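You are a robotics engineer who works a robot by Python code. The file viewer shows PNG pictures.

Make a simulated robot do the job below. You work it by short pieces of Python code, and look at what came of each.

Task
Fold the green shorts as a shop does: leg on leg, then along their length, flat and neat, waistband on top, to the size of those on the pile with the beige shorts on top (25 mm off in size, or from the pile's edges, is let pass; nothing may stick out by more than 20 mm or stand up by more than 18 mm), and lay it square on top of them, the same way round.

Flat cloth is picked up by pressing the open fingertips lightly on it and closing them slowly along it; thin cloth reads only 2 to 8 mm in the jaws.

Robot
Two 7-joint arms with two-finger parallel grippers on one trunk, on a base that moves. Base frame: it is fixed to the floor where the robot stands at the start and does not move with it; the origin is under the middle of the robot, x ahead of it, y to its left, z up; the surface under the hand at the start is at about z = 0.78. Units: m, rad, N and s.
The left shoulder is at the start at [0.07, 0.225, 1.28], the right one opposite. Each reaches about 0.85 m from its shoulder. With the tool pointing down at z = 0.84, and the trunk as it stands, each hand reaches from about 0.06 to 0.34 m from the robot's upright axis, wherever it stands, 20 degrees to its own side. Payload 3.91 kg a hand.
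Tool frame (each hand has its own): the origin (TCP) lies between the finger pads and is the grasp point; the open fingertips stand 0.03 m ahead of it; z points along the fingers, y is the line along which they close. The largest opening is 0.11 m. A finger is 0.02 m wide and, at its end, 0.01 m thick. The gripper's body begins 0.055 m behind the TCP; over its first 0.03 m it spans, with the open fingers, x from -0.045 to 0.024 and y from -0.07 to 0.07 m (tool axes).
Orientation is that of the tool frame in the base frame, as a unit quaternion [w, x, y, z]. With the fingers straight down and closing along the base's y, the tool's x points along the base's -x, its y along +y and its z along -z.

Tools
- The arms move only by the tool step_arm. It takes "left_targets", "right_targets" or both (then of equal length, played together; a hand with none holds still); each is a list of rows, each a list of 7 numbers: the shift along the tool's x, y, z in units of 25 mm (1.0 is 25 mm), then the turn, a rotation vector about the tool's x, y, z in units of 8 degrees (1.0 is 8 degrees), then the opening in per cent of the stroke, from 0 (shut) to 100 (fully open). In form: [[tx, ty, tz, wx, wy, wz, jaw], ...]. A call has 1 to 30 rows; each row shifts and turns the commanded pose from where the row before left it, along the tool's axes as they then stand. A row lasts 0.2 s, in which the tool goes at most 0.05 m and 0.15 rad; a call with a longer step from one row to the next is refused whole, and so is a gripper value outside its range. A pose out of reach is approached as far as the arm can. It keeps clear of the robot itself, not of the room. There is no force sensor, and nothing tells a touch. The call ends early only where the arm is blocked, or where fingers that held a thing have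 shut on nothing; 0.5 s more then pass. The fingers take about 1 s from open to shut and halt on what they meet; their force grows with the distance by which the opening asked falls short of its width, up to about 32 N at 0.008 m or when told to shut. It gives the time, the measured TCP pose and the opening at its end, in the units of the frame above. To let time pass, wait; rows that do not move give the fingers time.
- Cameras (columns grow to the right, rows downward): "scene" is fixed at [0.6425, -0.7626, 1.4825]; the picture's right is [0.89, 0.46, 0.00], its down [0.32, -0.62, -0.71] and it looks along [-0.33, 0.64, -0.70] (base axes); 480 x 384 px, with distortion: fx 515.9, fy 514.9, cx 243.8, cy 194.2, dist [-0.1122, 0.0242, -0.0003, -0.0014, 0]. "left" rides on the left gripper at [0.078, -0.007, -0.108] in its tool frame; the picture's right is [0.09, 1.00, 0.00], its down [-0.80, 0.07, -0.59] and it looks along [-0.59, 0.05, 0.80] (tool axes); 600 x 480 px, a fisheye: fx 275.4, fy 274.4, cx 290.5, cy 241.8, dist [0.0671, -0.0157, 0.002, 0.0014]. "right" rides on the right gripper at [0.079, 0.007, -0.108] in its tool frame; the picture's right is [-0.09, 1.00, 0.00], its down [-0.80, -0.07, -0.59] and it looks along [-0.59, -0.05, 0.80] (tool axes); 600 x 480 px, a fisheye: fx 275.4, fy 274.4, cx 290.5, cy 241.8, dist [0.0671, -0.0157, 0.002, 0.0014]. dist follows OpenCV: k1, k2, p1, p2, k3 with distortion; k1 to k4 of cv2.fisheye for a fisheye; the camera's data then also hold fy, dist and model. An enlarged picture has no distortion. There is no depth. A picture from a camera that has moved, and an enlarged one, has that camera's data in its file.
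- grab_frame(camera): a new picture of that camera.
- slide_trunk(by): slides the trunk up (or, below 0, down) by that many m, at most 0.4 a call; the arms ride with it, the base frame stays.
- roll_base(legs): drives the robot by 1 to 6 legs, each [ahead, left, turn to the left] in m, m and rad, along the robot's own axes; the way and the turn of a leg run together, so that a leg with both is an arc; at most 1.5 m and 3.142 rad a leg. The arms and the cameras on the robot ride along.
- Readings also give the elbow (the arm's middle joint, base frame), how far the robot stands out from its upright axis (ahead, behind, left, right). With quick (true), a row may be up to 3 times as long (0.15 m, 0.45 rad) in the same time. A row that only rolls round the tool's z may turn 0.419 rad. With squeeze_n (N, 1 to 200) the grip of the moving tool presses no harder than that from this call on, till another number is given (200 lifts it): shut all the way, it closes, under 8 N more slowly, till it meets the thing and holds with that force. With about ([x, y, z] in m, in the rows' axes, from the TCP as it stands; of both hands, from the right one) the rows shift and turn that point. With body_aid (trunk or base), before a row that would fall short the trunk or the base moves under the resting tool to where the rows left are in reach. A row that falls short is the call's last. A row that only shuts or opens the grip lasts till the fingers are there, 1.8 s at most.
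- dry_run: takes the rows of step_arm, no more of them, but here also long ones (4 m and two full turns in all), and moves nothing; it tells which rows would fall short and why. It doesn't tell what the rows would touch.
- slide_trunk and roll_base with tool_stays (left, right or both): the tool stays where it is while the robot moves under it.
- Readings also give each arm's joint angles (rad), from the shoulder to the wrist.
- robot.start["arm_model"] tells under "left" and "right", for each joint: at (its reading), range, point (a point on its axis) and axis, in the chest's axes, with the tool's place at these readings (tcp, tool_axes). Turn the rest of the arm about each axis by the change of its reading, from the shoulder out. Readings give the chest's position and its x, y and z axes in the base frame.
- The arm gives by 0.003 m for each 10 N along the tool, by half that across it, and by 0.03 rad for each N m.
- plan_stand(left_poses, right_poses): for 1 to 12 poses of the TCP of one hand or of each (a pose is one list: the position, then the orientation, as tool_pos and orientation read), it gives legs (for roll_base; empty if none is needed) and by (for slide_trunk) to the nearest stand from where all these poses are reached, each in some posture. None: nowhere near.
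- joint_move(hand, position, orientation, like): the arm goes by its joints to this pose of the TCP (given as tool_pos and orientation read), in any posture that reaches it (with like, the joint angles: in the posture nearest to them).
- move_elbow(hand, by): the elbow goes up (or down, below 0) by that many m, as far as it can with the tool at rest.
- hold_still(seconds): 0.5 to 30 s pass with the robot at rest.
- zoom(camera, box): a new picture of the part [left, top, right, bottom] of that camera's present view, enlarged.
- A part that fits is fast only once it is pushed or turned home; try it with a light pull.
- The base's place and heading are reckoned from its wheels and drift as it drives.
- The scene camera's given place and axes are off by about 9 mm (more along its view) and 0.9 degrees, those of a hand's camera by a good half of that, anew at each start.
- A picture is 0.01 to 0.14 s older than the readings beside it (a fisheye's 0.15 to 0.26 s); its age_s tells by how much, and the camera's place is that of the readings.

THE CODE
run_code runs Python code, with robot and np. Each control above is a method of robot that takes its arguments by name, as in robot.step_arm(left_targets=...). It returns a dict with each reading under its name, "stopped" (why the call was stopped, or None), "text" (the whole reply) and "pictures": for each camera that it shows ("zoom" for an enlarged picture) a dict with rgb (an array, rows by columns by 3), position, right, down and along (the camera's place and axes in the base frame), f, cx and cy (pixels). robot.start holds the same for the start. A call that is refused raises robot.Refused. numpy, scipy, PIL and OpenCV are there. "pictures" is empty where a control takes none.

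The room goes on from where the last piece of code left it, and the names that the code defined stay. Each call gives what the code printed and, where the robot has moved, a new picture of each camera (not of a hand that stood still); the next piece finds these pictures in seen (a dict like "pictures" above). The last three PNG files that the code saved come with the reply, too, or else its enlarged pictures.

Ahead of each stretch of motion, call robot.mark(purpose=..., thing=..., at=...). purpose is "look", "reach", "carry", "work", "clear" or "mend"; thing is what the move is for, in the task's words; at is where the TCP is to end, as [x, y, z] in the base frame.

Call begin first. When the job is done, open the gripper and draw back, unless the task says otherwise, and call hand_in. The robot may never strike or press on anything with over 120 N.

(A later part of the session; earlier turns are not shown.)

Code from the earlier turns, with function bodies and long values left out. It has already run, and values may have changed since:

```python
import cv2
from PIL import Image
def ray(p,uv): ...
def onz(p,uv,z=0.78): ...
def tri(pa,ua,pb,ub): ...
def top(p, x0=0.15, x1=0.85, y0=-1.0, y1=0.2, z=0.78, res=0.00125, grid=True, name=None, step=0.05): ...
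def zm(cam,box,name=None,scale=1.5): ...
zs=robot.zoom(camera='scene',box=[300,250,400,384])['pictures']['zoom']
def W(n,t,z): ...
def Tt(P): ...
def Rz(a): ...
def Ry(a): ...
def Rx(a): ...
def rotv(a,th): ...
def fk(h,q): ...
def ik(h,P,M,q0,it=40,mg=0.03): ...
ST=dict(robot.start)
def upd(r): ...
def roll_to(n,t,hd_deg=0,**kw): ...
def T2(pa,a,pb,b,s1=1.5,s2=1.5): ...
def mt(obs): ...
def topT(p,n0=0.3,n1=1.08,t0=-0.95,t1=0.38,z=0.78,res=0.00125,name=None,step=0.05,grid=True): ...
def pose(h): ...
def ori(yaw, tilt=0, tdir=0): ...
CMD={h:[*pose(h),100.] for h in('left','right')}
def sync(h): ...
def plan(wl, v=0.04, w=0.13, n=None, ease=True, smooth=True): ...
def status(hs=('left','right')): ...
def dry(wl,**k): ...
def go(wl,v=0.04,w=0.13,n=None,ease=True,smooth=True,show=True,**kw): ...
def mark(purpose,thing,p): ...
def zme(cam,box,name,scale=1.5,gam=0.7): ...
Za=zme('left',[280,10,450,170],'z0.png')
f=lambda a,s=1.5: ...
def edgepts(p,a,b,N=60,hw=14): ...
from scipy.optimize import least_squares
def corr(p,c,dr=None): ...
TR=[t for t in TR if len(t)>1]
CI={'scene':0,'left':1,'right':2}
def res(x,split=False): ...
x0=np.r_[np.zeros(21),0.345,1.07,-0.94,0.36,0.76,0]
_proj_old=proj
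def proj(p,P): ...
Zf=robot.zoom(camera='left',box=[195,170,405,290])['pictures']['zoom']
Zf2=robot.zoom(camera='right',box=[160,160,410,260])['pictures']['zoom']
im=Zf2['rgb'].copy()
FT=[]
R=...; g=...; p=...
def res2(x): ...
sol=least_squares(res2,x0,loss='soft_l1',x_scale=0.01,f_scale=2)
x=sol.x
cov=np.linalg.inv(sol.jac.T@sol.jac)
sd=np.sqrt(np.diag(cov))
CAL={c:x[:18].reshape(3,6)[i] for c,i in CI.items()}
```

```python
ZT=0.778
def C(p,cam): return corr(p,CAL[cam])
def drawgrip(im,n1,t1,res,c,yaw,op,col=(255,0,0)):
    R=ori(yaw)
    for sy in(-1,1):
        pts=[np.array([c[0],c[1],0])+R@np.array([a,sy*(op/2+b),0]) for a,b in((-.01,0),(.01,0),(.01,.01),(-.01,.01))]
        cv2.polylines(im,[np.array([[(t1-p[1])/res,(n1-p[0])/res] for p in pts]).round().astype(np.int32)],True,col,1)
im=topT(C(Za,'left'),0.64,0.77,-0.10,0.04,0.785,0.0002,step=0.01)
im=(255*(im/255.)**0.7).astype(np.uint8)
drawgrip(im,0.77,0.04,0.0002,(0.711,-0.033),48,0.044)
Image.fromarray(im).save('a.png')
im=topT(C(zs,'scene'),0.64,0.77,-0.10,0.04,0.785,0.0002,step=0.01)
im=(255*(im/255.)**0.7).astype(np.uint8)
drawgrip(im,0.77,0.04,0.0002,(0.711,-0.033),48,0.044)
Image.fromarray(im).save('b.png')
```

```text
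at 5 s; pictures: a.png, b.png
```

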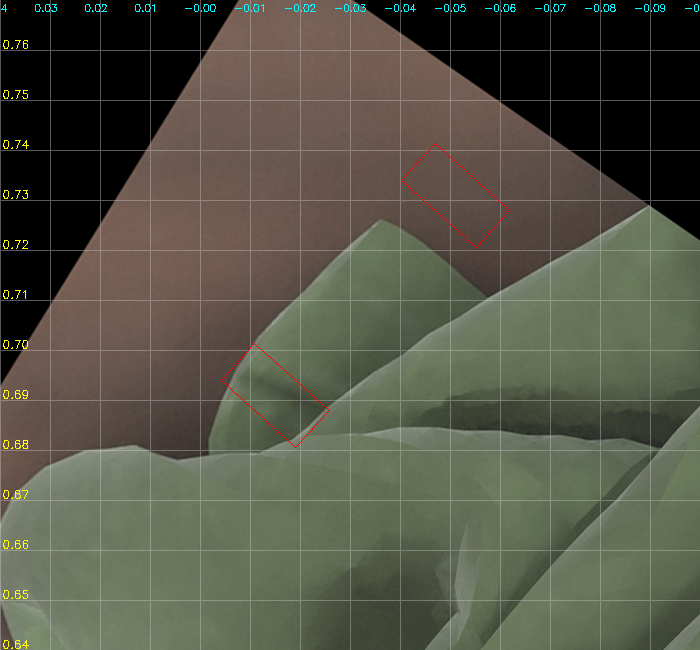

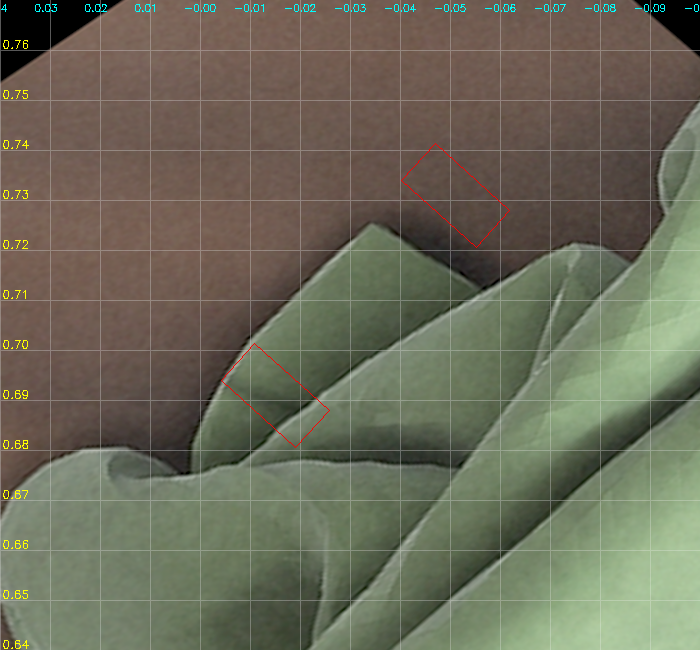

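```python
mark('reach','green shorts, waistband corner',(0.715,-0.034,0.807))
r=go({'left':[((0.724,-0.026,0.845),ori(48),39),((0.716,-0.035,0.814),None,None)]},v=0.025)
Zf=zme('left',[230,130,370,250],'z0.png')
```

```text
left p [ 0.7144 -0.0323  0.8149] err [-1.6  2.7  0.9] rot err [-0.2  0.  -0.1] open 0.0426 q [1.534, -0.091, -2.433, 0.981, -0.784, 0.398, -2.616] elbow [0.53 0.12 1.25]
t 6.6 chest [ 0.166 -0.063  1.279] hd -0.1
at 7 s; pictures: scene, left, z0.png
```

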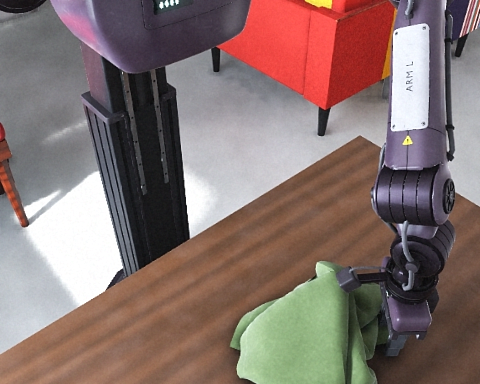

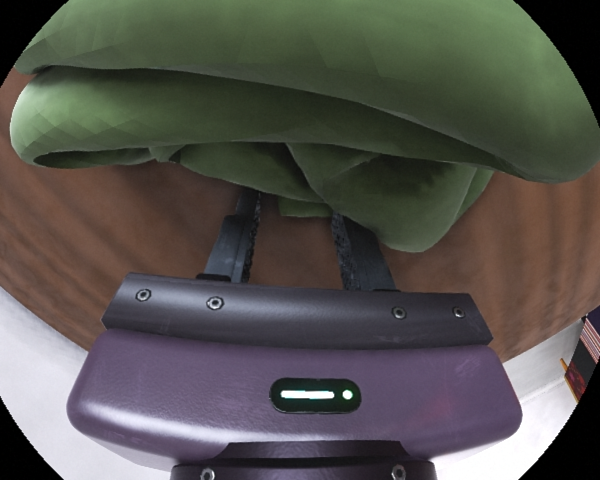

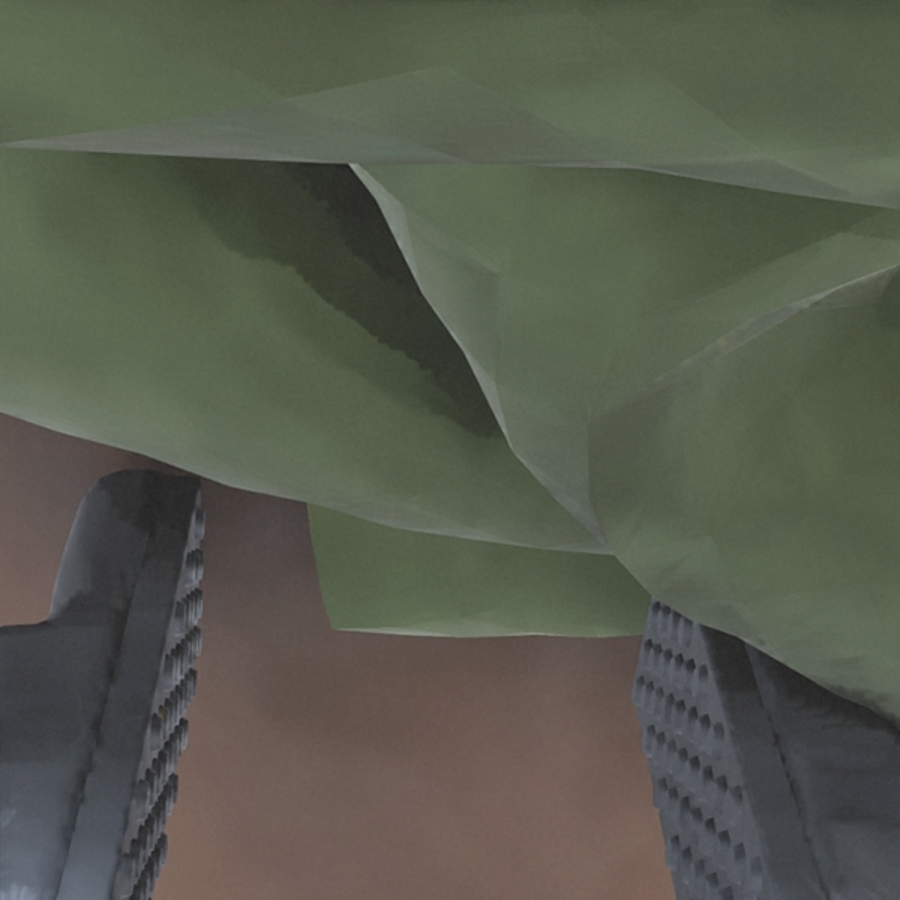

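```python
r=go({'left':[((0.713,-0.036,0.806),None,None)]},n=2)
Zf=zme('left',[230,130,370,250],'z0.png')
```

```text
left p [ 0.7127 -0.0332  0.8124] err [-0.3  2.8  6.4] rot err [-0.  -0.2 -0.1] open 0.0423 q [1.525, -0.096, -2.435, 0.972, -0.782, 0.396, -2.615] elbow [0.53 0.12 1.25]
t 7.5 chest [ 0.165 -0.062  1.28 ] hd -0.1
at 8 s; pictures: scene, z0.png
```

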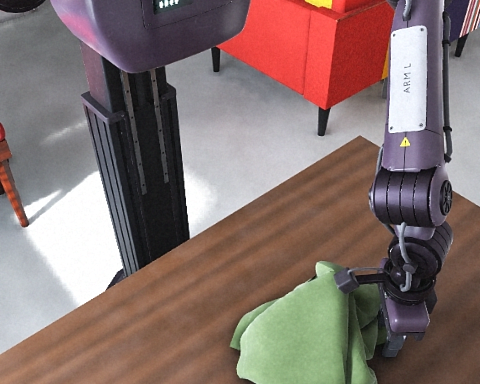

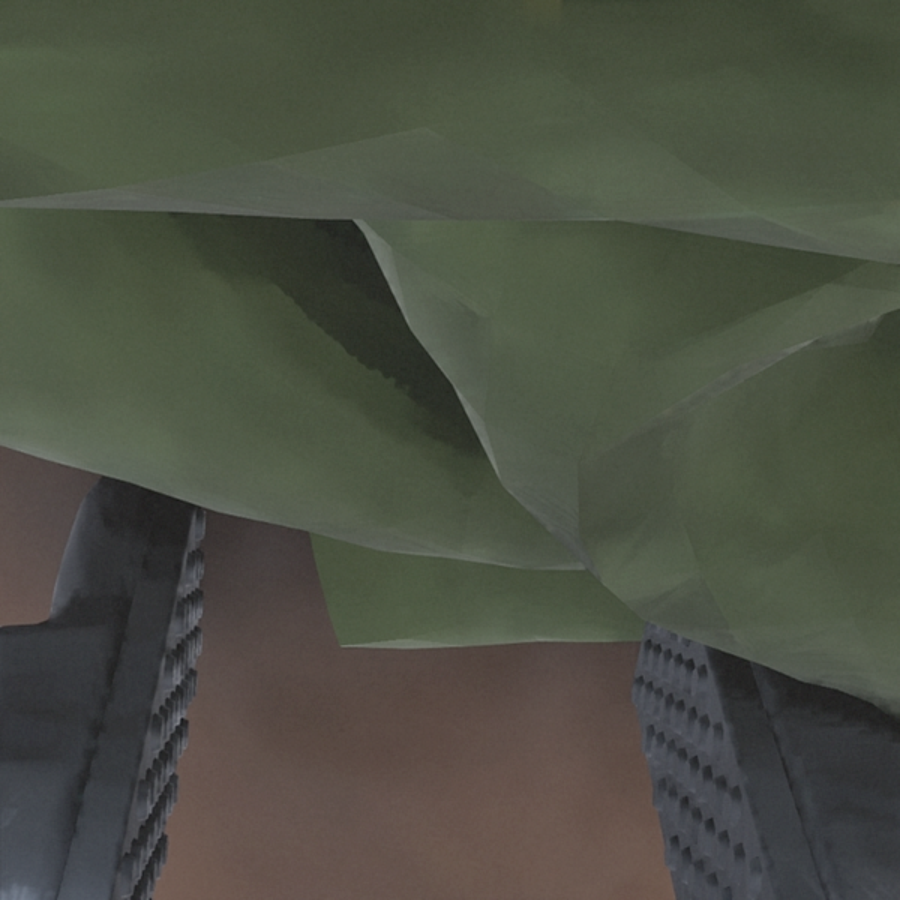

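```python
r=go({'left':[((0.713,-0.036,0.809),None,None)]},n=1)
```

```text
left p [ 0.7126 -0.0332  0.8126] err [-0.4  2.8  3.6] rot err [ 0.1  0.1 -0.1] open 0.0423 q [1.527, -0.096, -2.435, 0.976, -0.784, 0.398, -2.615] elbow [0.53 0.12 1.25]
t 8.0 chest [ 0.165 -0.063  1.279] hd -0.1
at 8 s; pictures: scene
```

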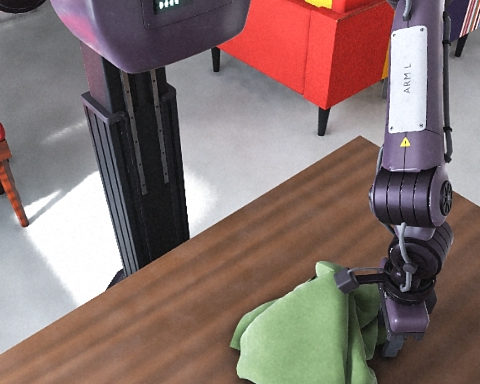

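```python
def jaws(hs,vals,**kw):
    if isinstance(hs,str): hs=[hs]
    r=upd(robot.step_arm(**{h+'_targets':[[0,0,0,0,0,0,float(v)] for v in vals] for h in hs},**kw))
    for h in hs: CMD[h][2]=float(vals[-1])
    status(hs);return r
r=jaws('left',[32,25,18,11,0])
Zf=zme('left',[230,130,370,250],'z0.png')
```

```text
left p [ 0.7109 -0.0339  0.8126] err [-2.1  2.1  3.6] rot err [ 0.1  0.1 -0.1] open 0.0087 q [1.529, -0.096, -2.433, 0.981, -0.784, 0.393, -2.609] elbow [0.53 0.12 1.25]
t 11.0 chest [ 0.165 -0.062  1.279] hd -0.1
at 11 s; pictures: scene, left, z0.png
```

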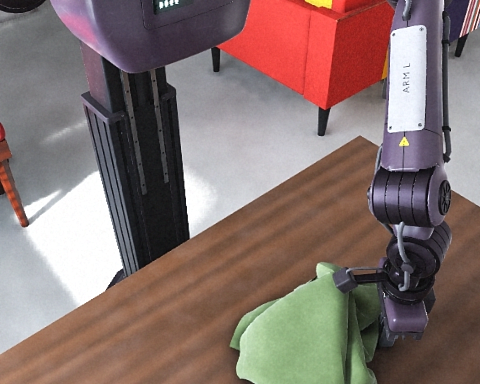

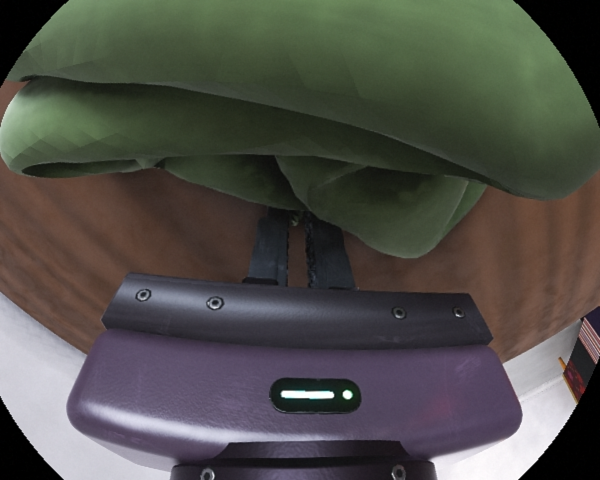

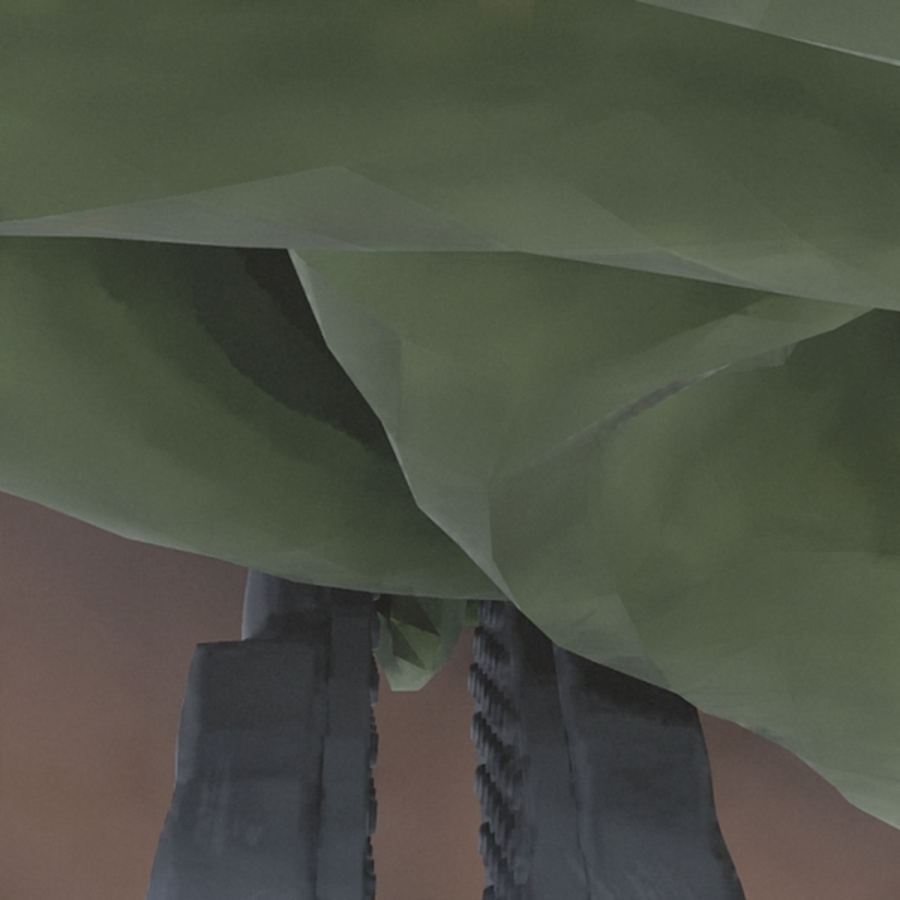

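```python
for nm,wl in {'a':[((0.73,-0.02,0.87),None,None),((0.66,-0.05,1.15),ori(70,15,-30),None),((0.56,-0.08,1.48),ori(90,60,-45),None)],
 'b':[((0.73,-0.02,0.87),None,None),((0.66,-0.05,1.15),ori(70,15,-60),None),((0.56,-0.08,1.48),ori(90,70,-90),None)],
 'c':[((0.73,-0.02,0.87),None,None),((0.66,-0.05,1.15),ori(60,20,-20),None),((0.58,-0.08,1.50),ori(70,70,-25),None)]}.items():
    print(nm);dry({'left':wl})
```

```text
a
rows 19
every row is in reach
b
rows 19
every row is in reach
c
rows 19
every row is in reach
at 11 s; pictures: scene
```

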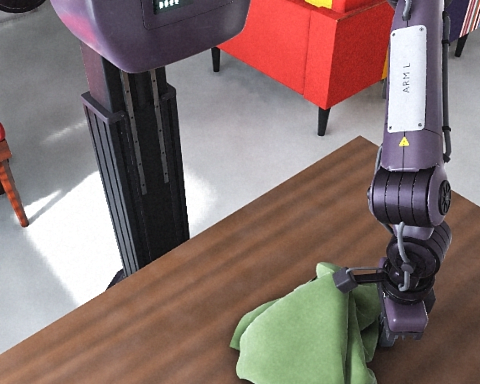

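```python
mark('work','green shorts: lift by the waistband corner to shake out',(0.56,-0.06,1.48))
r=go({'left':[((0.728,-0.024,0.85),None,None),((0.71,-0.03,1.02),ori(62,8,0),None)]},v=0.025)
```

```text
left p [ 0.7079 -0.0277  1.0217] err [-2.1  2.3  1.7] rot err [-0.  -0.  -0.2] open 0.0084 q [1.981, 0.164, -2.149, 1.489, -1.056, 0.305, -2.302] elbow [0.51 0.2  1.39]
t 13.5 chest [ 0.166 -0.062  1.279] hd -0.1
at 14 s; pictures: scene, left
```

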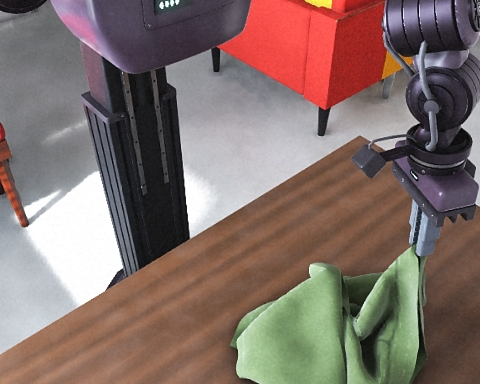

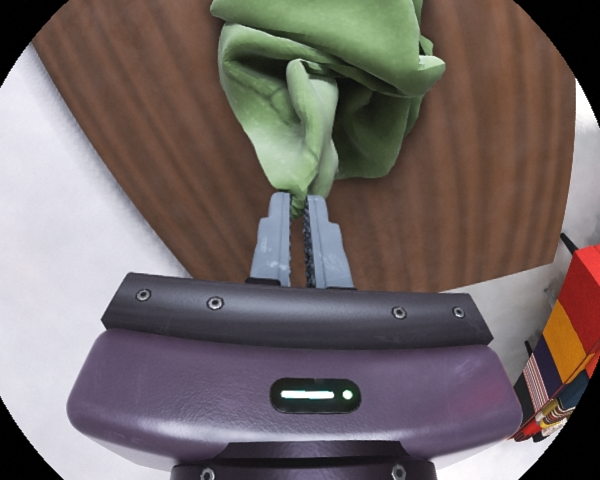

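```python
wl={'left':[((0.66,-0.05,1.25),ori(75,30,-10),None),((0.58,-0.05,1.50),ori(85,55,-10),None)]}
d=dry(wl,v=0.035)
if 'every row' in d['text']:
    r=go(wl,v=0.035)
```

```text
rows 16
every row is in reach
left p [ 0.5763 -0.0473  1.501 ] err [-3.7  2.7  1. ] rot err [ 0.   0.3 -0.1] open 0.0087 q [2.89, 0.389, -1.653, 1.731, -1.428, 0.377, -1.773] elbow [0.3  0.26 1.56]
t 18.6 chest [ 0.164 -0.062  1.279] hd -0.1
at 19 s; pictures: scene, left
```

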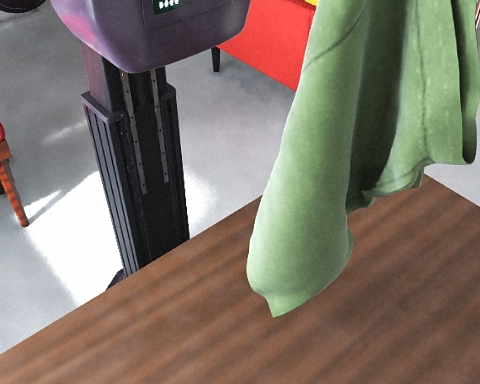

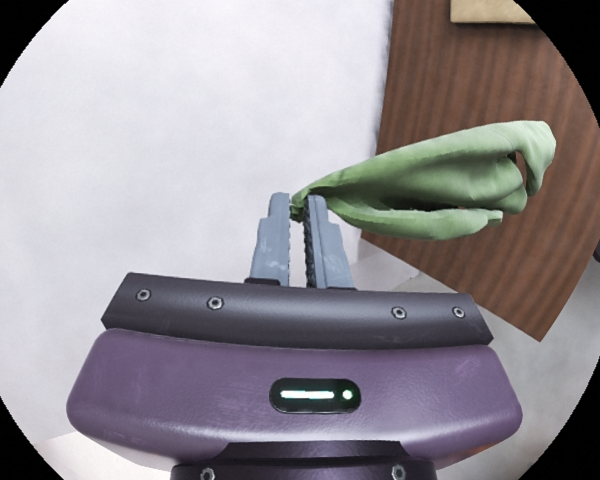

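```python
P3={k:dict(v) for k,v in seen.items()}
P3['right']=robot.grab_frame(camera='right')['pictures']['right']
Image.fromarray(P3['right']['rgb']).save('a.png')
Zs=zme('scene',[235,0,480,330],'z0.png',2.5,0.8)
Zl3=zme('left',[280,100,570,260],'z1.png',1.8,0.8)
```

```text
at 23 s; pictures: a.png, z0.png, z1.png
```

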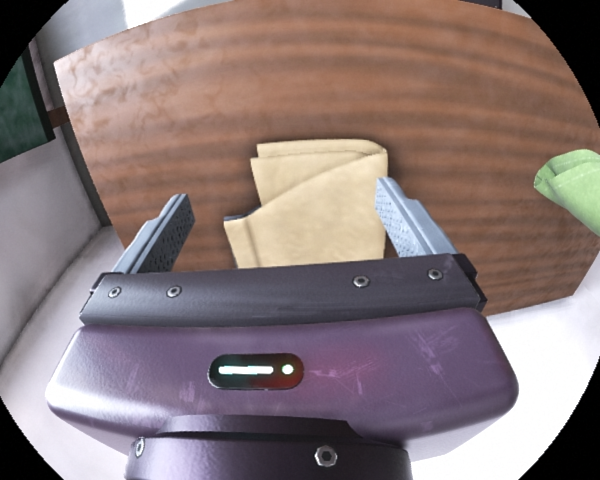

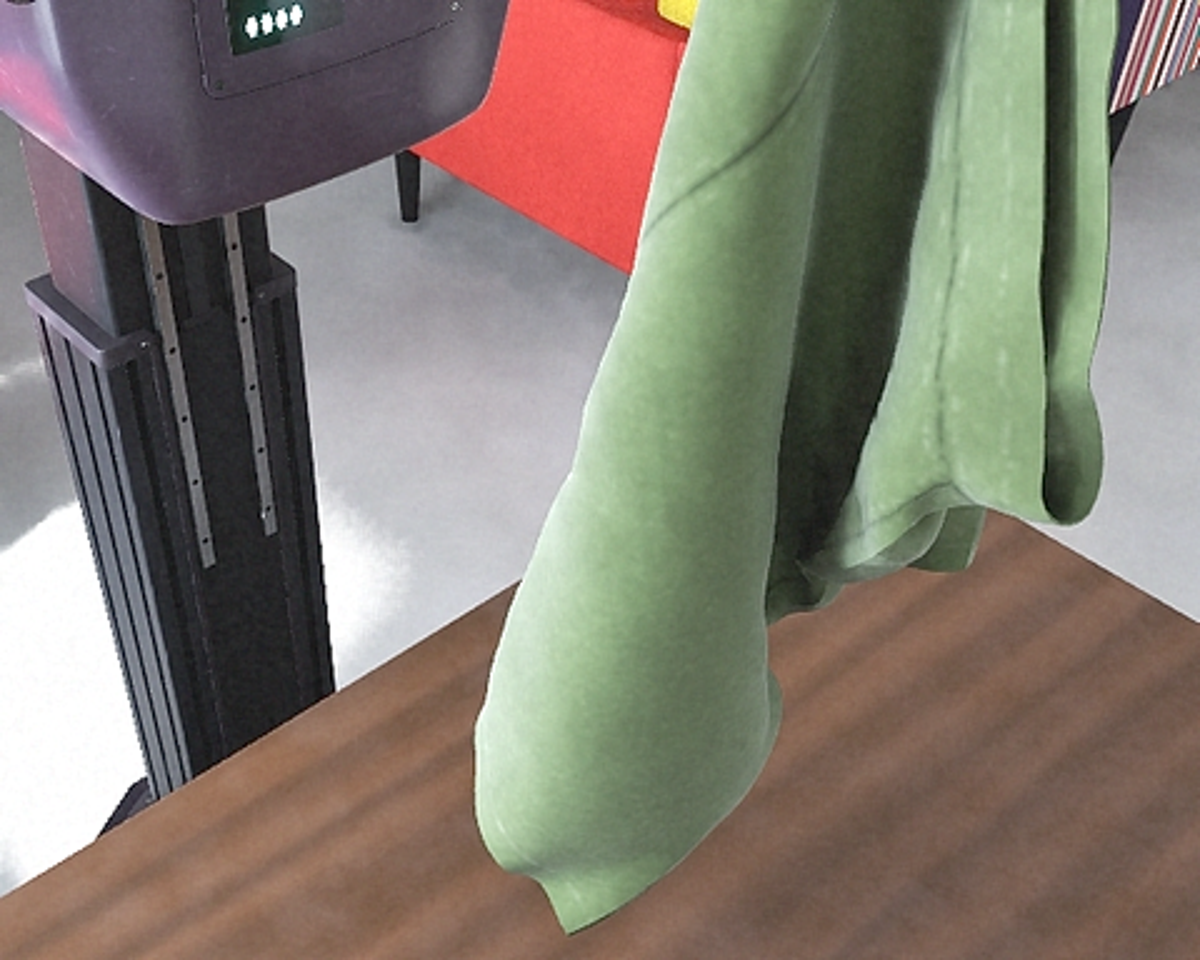

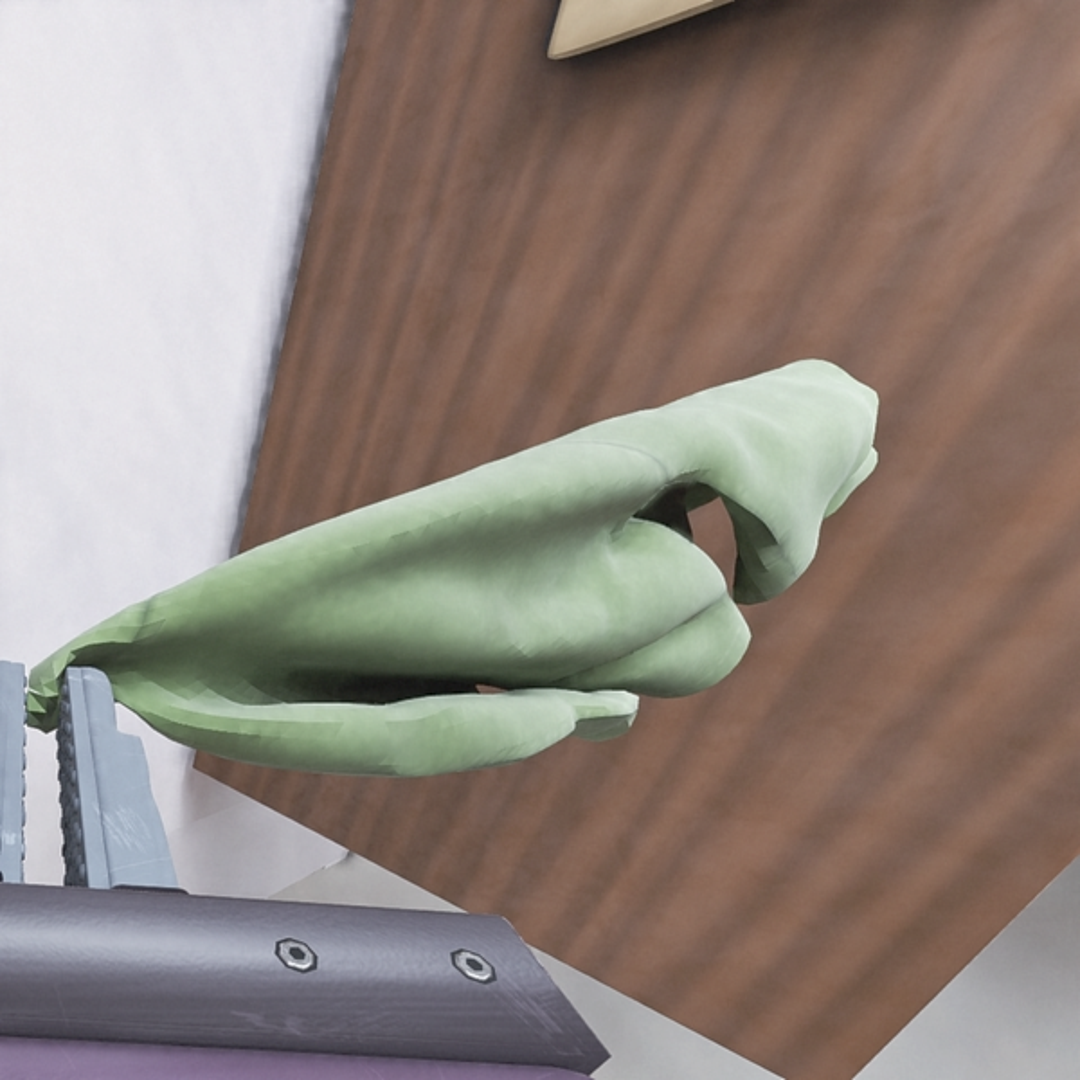

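```python
Sc=C(Zs,'scene');Lc=C(Zl3,'left')
im=np.array(Image.open('z1.png'))
for uv,col in(((1065,522),(255,0,0)),((950,485),(0,0,255)),((1045,400),(255,255,0)),((570,933),(255,0,255)),((1100,430),(0,255,255)),((970,568),(255,255,255))):
    d=ray(Sc,f(uv,2.5))[0]
    for s in np.arange(0.5,0.95,0.02):
        P=Sc['position']+d*s;u=(proj(Lc,P)+.5)*1.8-.5
        cv2.circle(im,tuple(np.round(u).astype(int).tolist()),3,col,-1)
        if abs(s*10-round(s*10))<1e-6: cv2.putText(im,'%.1f'%s,tuple((np.round(u)+[4,0]).astype(int).tolist()),0,0.45,col,1)
    print(uv,[(s,Tt(Sc['position']+d*s).round(3).tolist()) for s in (0.6,0.7,0.8)])
Image.fromarray(im).save('a.png')
p,R=pose('left');print('tip',p+R[:,2]*0.025)
```

```text
(1065, 522) [(0.6, [0.714, -0.03, 1.111]), (0.7, [0.686, 0.043, 1.05]), (0.8, [0.658, 0.117, 0.988])]
(950, 485) [(0.6, [0.672, -0.047, 1.112]), (0.7, [0.637, 0.023, 1.051]), (0.8, [0.602, 0.094, 0.99])]
(1045, 400) [(0.6, [0.684, -0.016, 1.146]), (0.7, [0.651, 0.061, 1.09]), (0.8, [0.618, 0.137, 1.034])]
(570, 933) [(0.6, [0.663, -0.236, 0.974]), (0.7, [0.626, -0.197, 0.89]), (0.8, [0.59, -0.157, 0.805])]
(1100, 430) [(0.6, [0.706, -0.01, 1.141]), (0.7, [0.677, 0.067, 1.085]), (0.8, [0.647, 0.144, 1.028])]
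(970, 568) [(0.6, [0.695, -0.057, 1.09]), (0.7, [0.664, 0.012, 1.025]), (0.8, [0.633, 0.081, 0.959])]
tip [ 0.59636783 -0.05087011  1.48656733]
at 23 s; pictures: a.png
```

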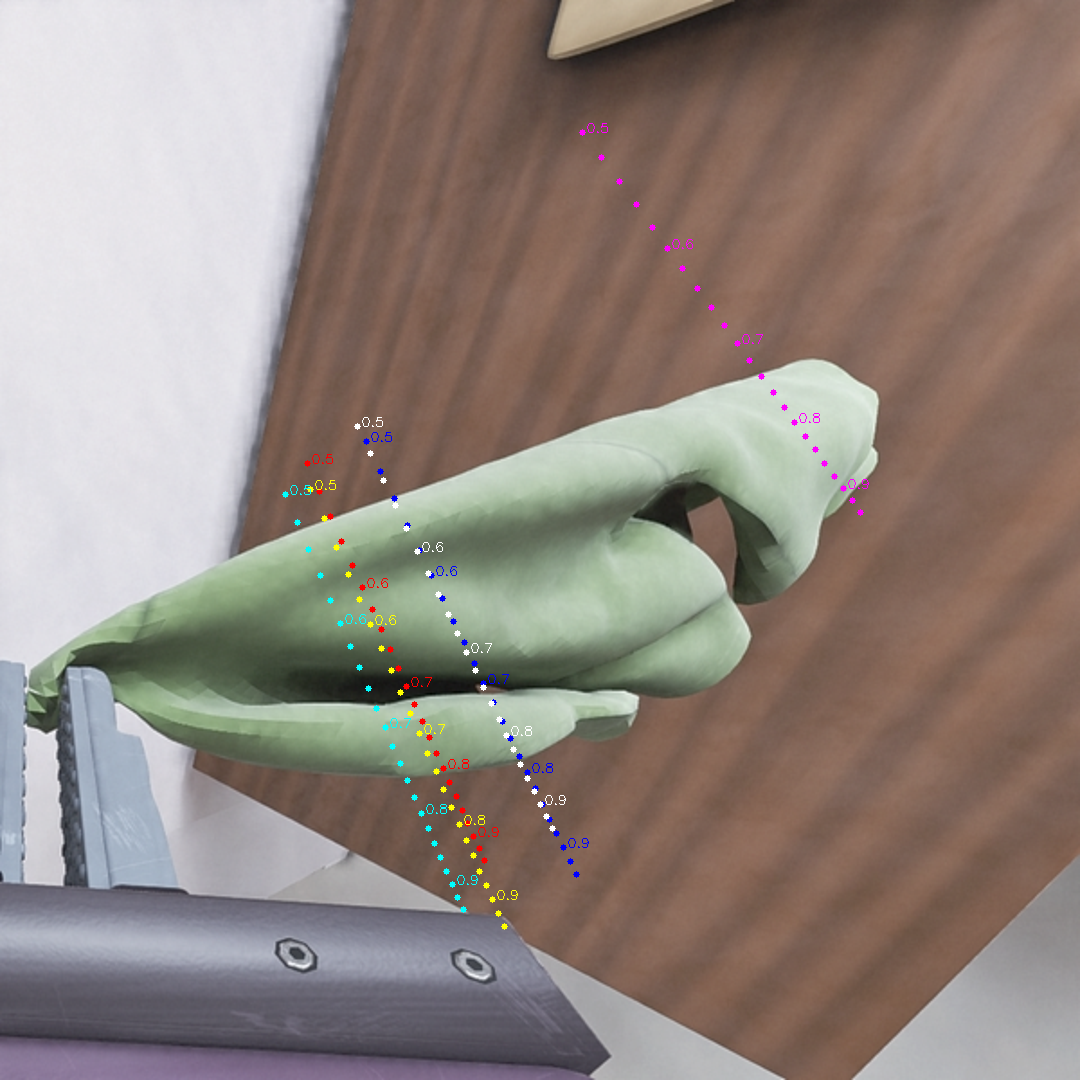

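```python
a=robot.grab_frame(camera='scene');print(a.get('time'))
upd(robot.hold_still(seconds=2))
b=robot.grab_frame(camera='scene');l=robot.grab_frame(camera='left');c=robot.grab_frame(camera='scene')
Image.fromarray(np.hstack([q['pictures']['scene']['rgb'] for q in (a,b,c)])).save('a.png')
Zs=zme('scene',[235,0,480,330],'z0.png',2.5,0.8)
Zl3=zme('left',[280,100,570,260],'z1.png',1.8,0.8)
print(b.get('time'),c.get('time'))
```

```text
None
None None
at 31 s; pictures: scene, a.png, z0.png, z1.png
```

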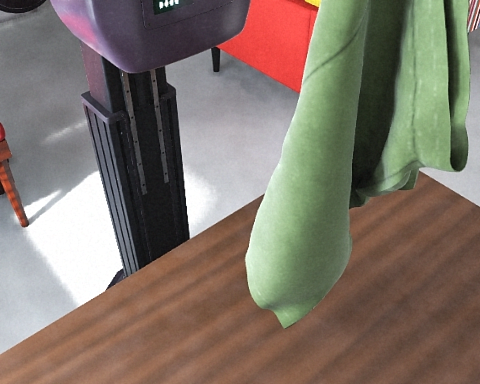

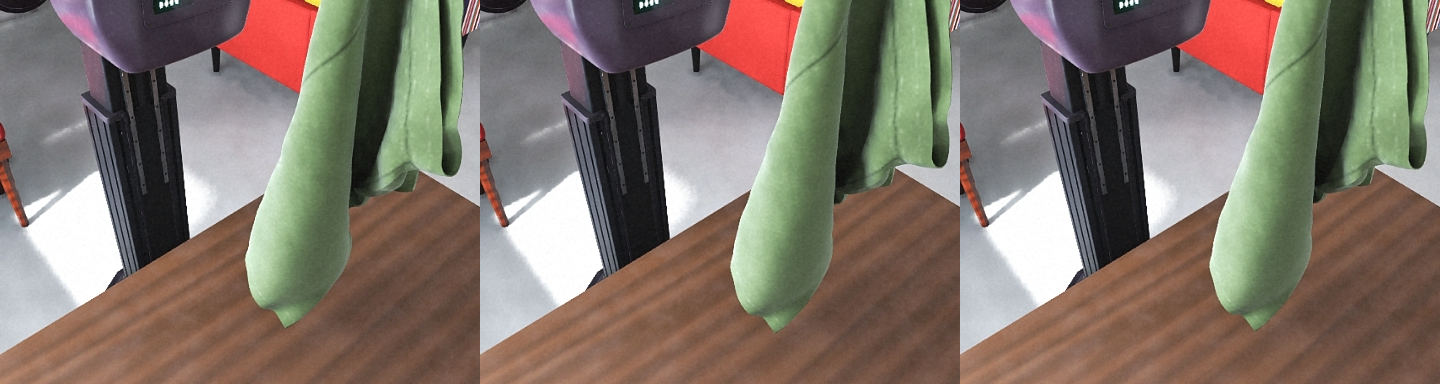

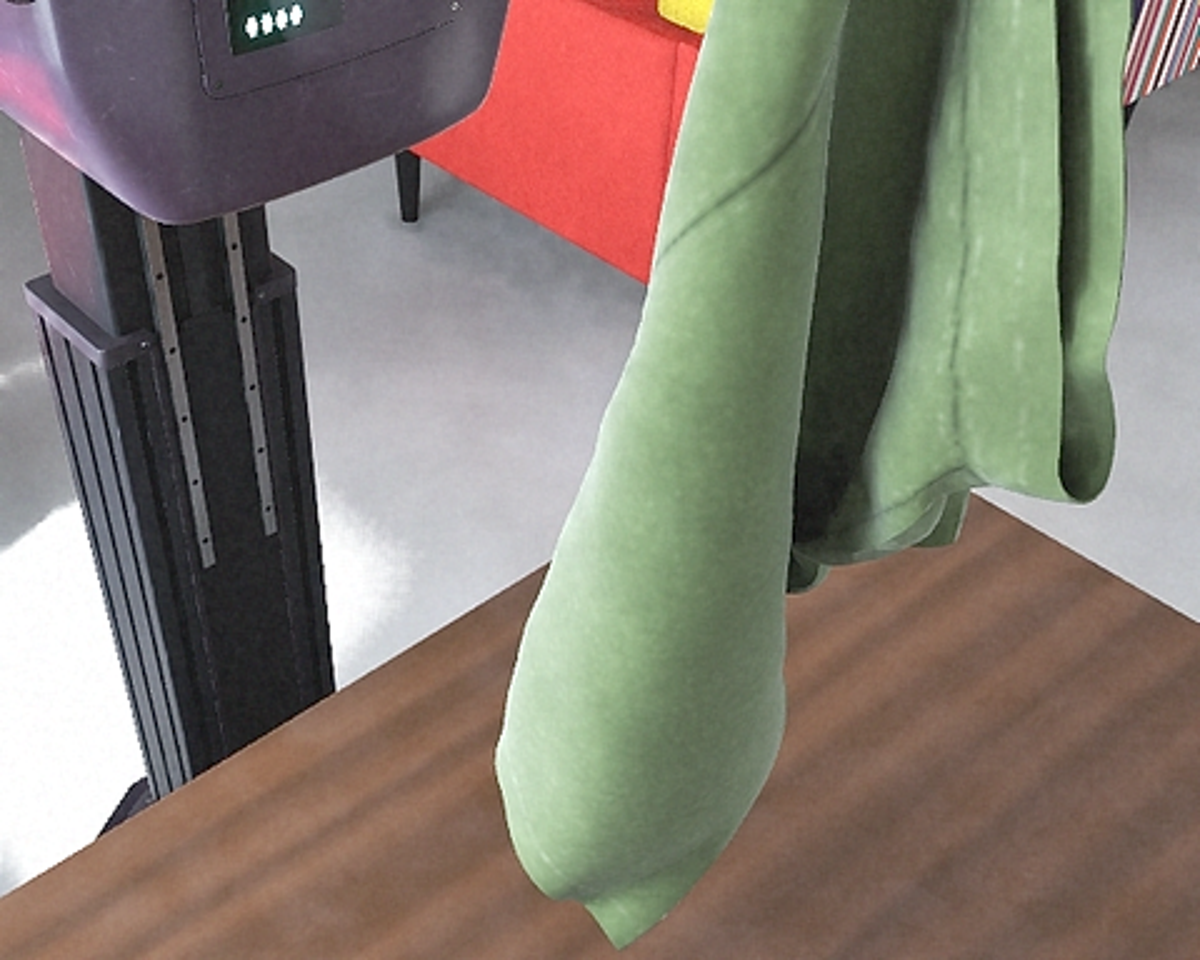

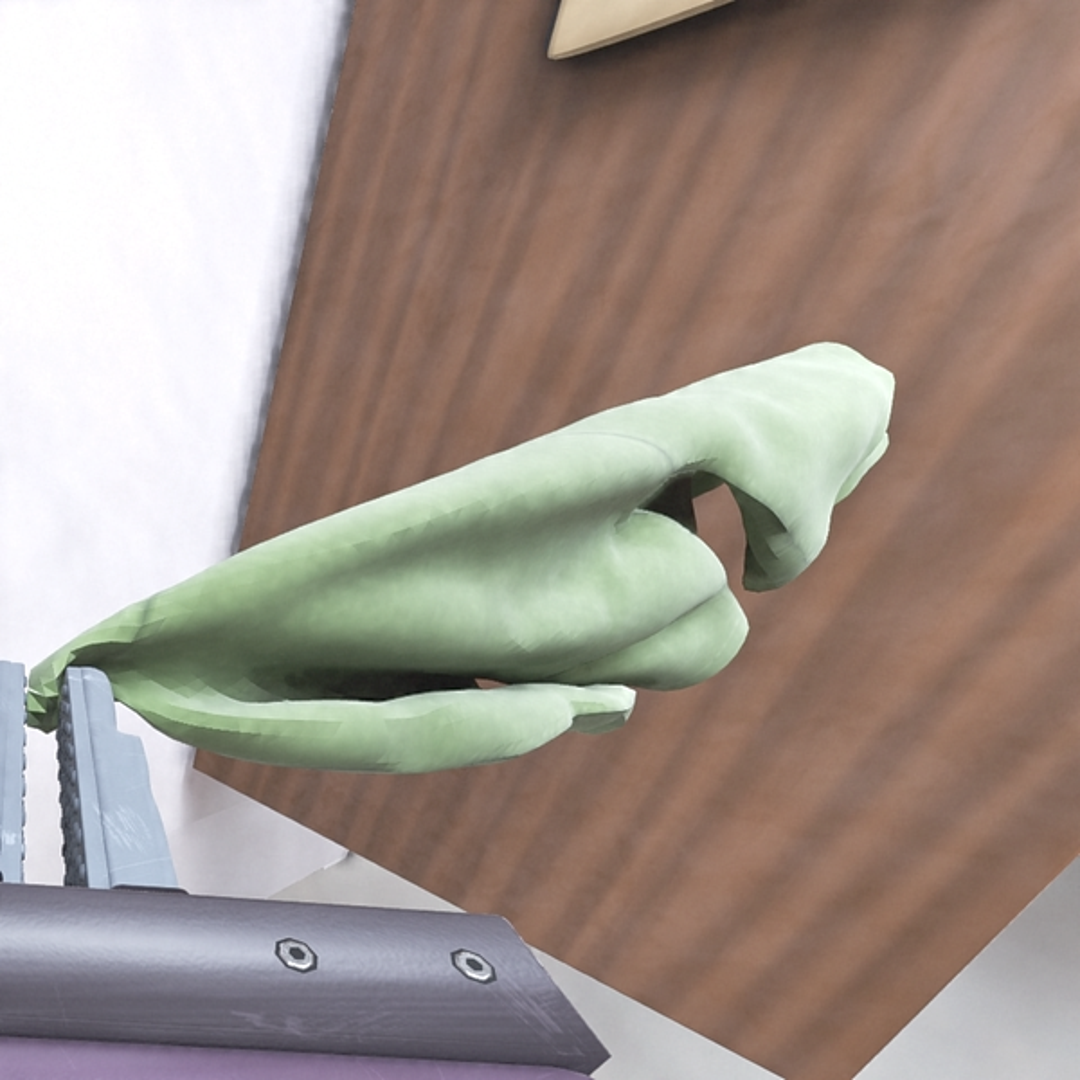

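```python
RL=CMD['left'][1];pin=CMD['left'][0]+RL[:,2]*0.025
def lp(p,a): 
    R=Rz(a)@RL;return (np.array(p)-R[:,2]*0.025,R,None)
for a,zz in((-95,1.44),(-80,1.44)):
  for hd in (90,):
    wl={'left':[lp((0.56,-0.04,1.485),a*0.5),lp((0.52,-0.03,1.48),a),lp((0.52,-0.03,zz),a)],
        'right':[((0.52,-0.48,1.08),ori(45,40,90),80),((0.52,-0.34,1.08),ori(hd,85,hd),70),((0.52,-0.30,1.08),ori(hd,90,hd),70)]}
    dry(wl)
```

```text
rows 19
every row is in reach
rows 19
every row is in reach
at 31 s; pictures: scene
```

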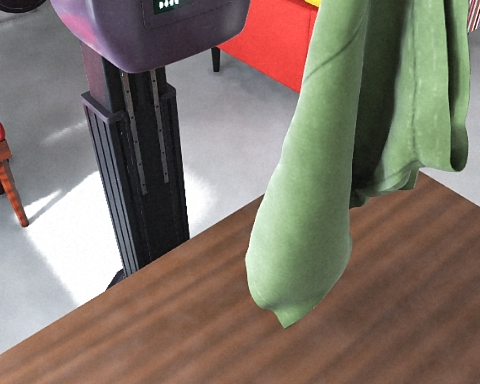

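```python
mark('reach','green shorts, other waistband corner',(0.53,-0.31,1.07))
a=-90
wl={'left':[lp((0.56,-0.04,1.487),a*0.5),lp((0.525,-0.03,1.48),a),lp((0.525,-0.03,1.44),a)],
    'right':[((0.525,-0.47,1.07),ori(45,40,90),80),((0.53,-0.34,1.07),ori(90,85,90),70),((0.53,-0.31,1.07),ori(90,90,90),70)]}
r=go(wl,n=26)
```

```text
left p [ 0.525  -0.0062  1.4552] err [-3.5  3.7  0.9] rot err [ 0.3 -0.   0.2] open 0.0084 q [2.431, 0.948, -1.571, 1.827, -0.764, 1.164, -2.89] elbow [0.36 0.4  1.42]
right p [ 0.5269 -0.3073  1.0706] err [-3.1  2.7  0.6] rot err [-0.4  0.1  0.1] open 0.0762 q [0.604, 1.606, -1.223, 1.911, 0.012, 1.264, 0.958] elbow [ 0.24 -0.59  1.28]
t 37.1 chest [ 0.165 -0.061  1.28 ] hd -0.1
at 37 s; pictures: scene, right, left
```

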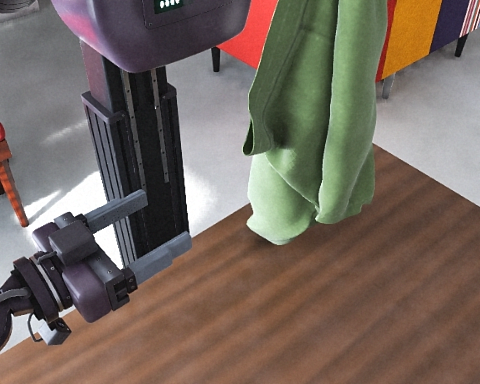

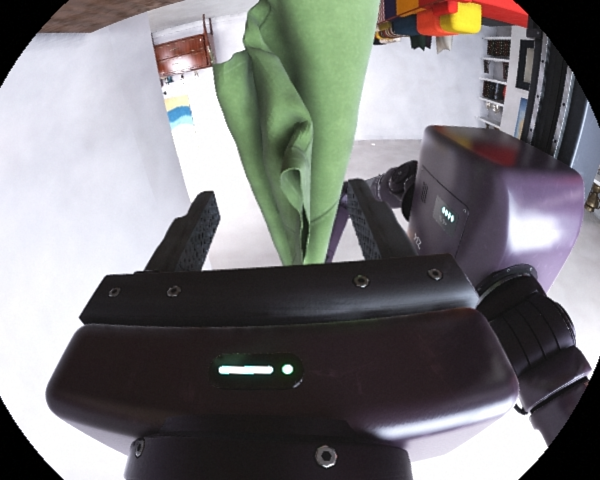

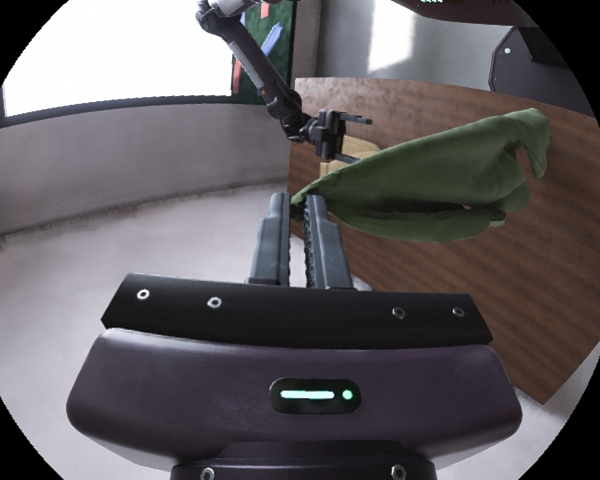

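```python
Zs=zme('scene',[200,60,330,180],'z0.png',2,0.8)
Zr4=zme('right',[235,120,355,270],'z1.png',1.5,0.6)
b=robot.grab_frame(camera='scene')['pictures']['scene']
Image.fromarray(np.hstack([seen['scene']['rgb'],b['rgb']])).save('a.png')
```

```text
at 40 s; pictures: z0.png, z1.png, a.png
```

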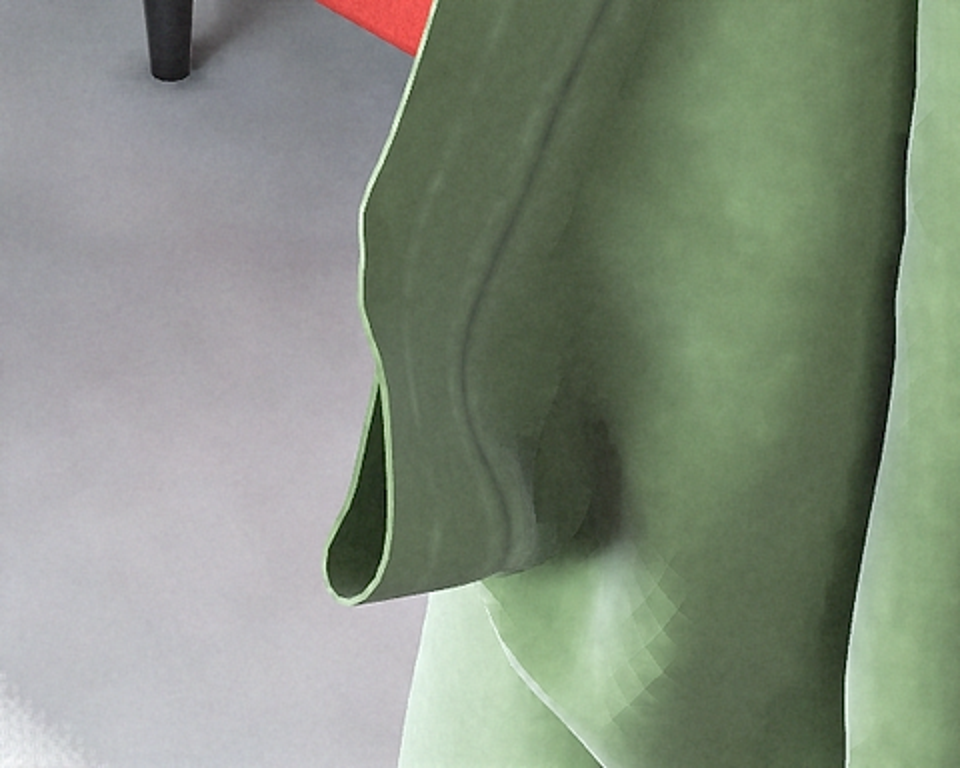

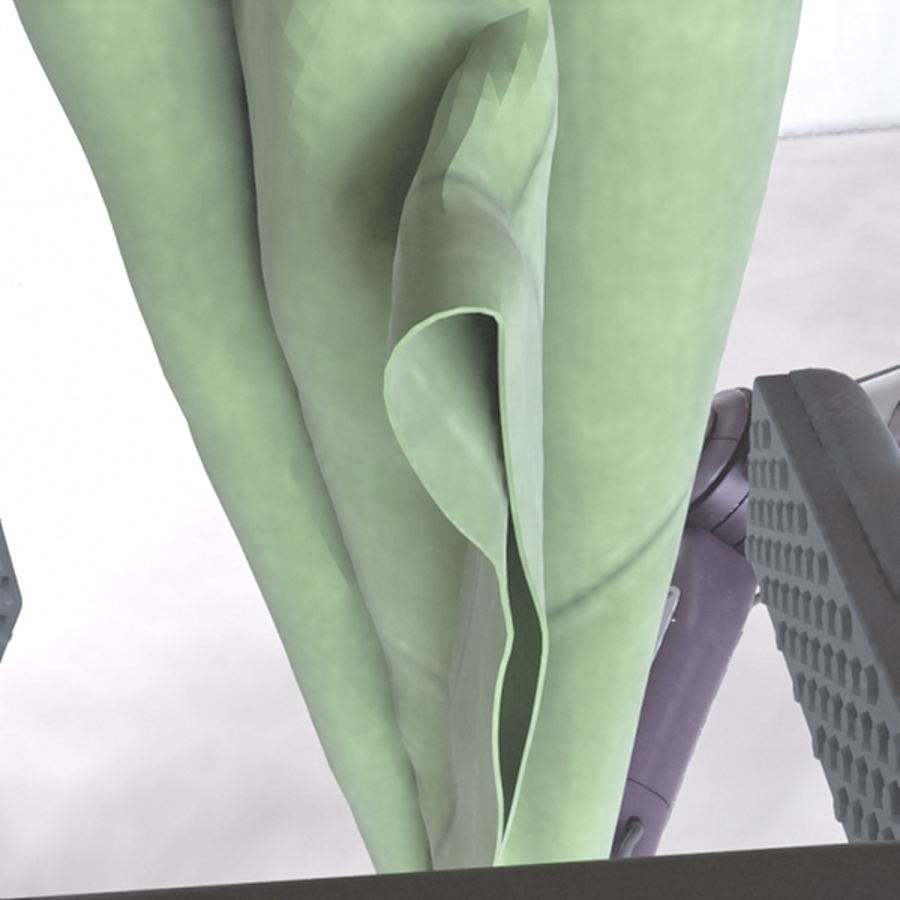

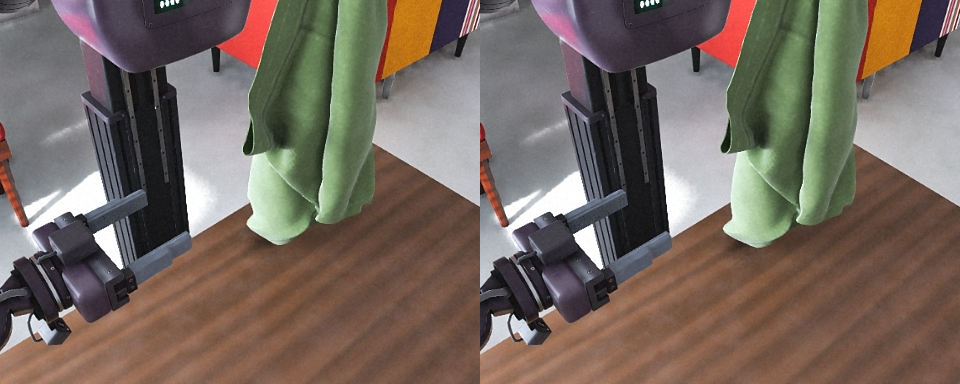

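```python
Sc=C(Zs,'scene');Rc=C(Zr4,'right')
for nm,a,b in(('bottom',(345,601),(455,311)),('seam',(327,575),(498,316)),('line',(503,572),(455,180)),('bulge',(389,535),(388,385)),('waistX',(378,370),(505,565))):
    print(nm,mt([(Sc,f(a,2)),(Rc,f(b))]))
```

```text
bottom (array([ 0.5193, -0.158 ,  1.0934]), [[-1.9, -2.1], [-3.4, -2.4]])
seam (array([ 0.5122, -0.1568,  1.095 ]), [[-2.7, -2.8], [-4.7, -3.3]])
line (array([ 0.5191, -0.1181,  1.0815]), [[-4.8, -5.6], [-8.6, -5.9]])
bulge (array([ 0.5297, -0.1536,  1.11  ]), [[4.0, 4.4], [6.7, 4.5]])
waistX (array([ 0.516 , -0.152 ,  1.1448]), [[-10.8, -9.6], [-14.5, -10.0]])
at 40 s; pictures: none, as the robot has not moved
```

```python
def off(h): return pose(h)[0]-CMD[h][0]
e=off('right');G=np.array([0.519,-0.152,1.107])
mark('reach','green shorts, other waistband corner',G)
r=go({'right':[(G+[0,-0.06,0.008]-e,ori(90,80,90),55),(G-e,None,None)]},v=0.025)
Zs=zme('scene',[180,70,330,210],'z0.png',2,0.8)
Zr4=zme('right',[215,120,375,270],'z1.png',1.5,0.6)
```

```text
right p [ 0.5189 -0.1515  1.1066] err [-3.2  3.2  0.2] rot err [-0.2 -0.   0.1] open 0.06 q [0.689, 1.44, -1.054, 2.257, -0.302, 0.688, 0.995] elbow [ 0.27 -0.58  1.24]
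t 42.0 chest [ 0.165 -0.06   1.28 ] hd -0.1
at 42 s; pictures: scene, right, z0.png, z1.png
```

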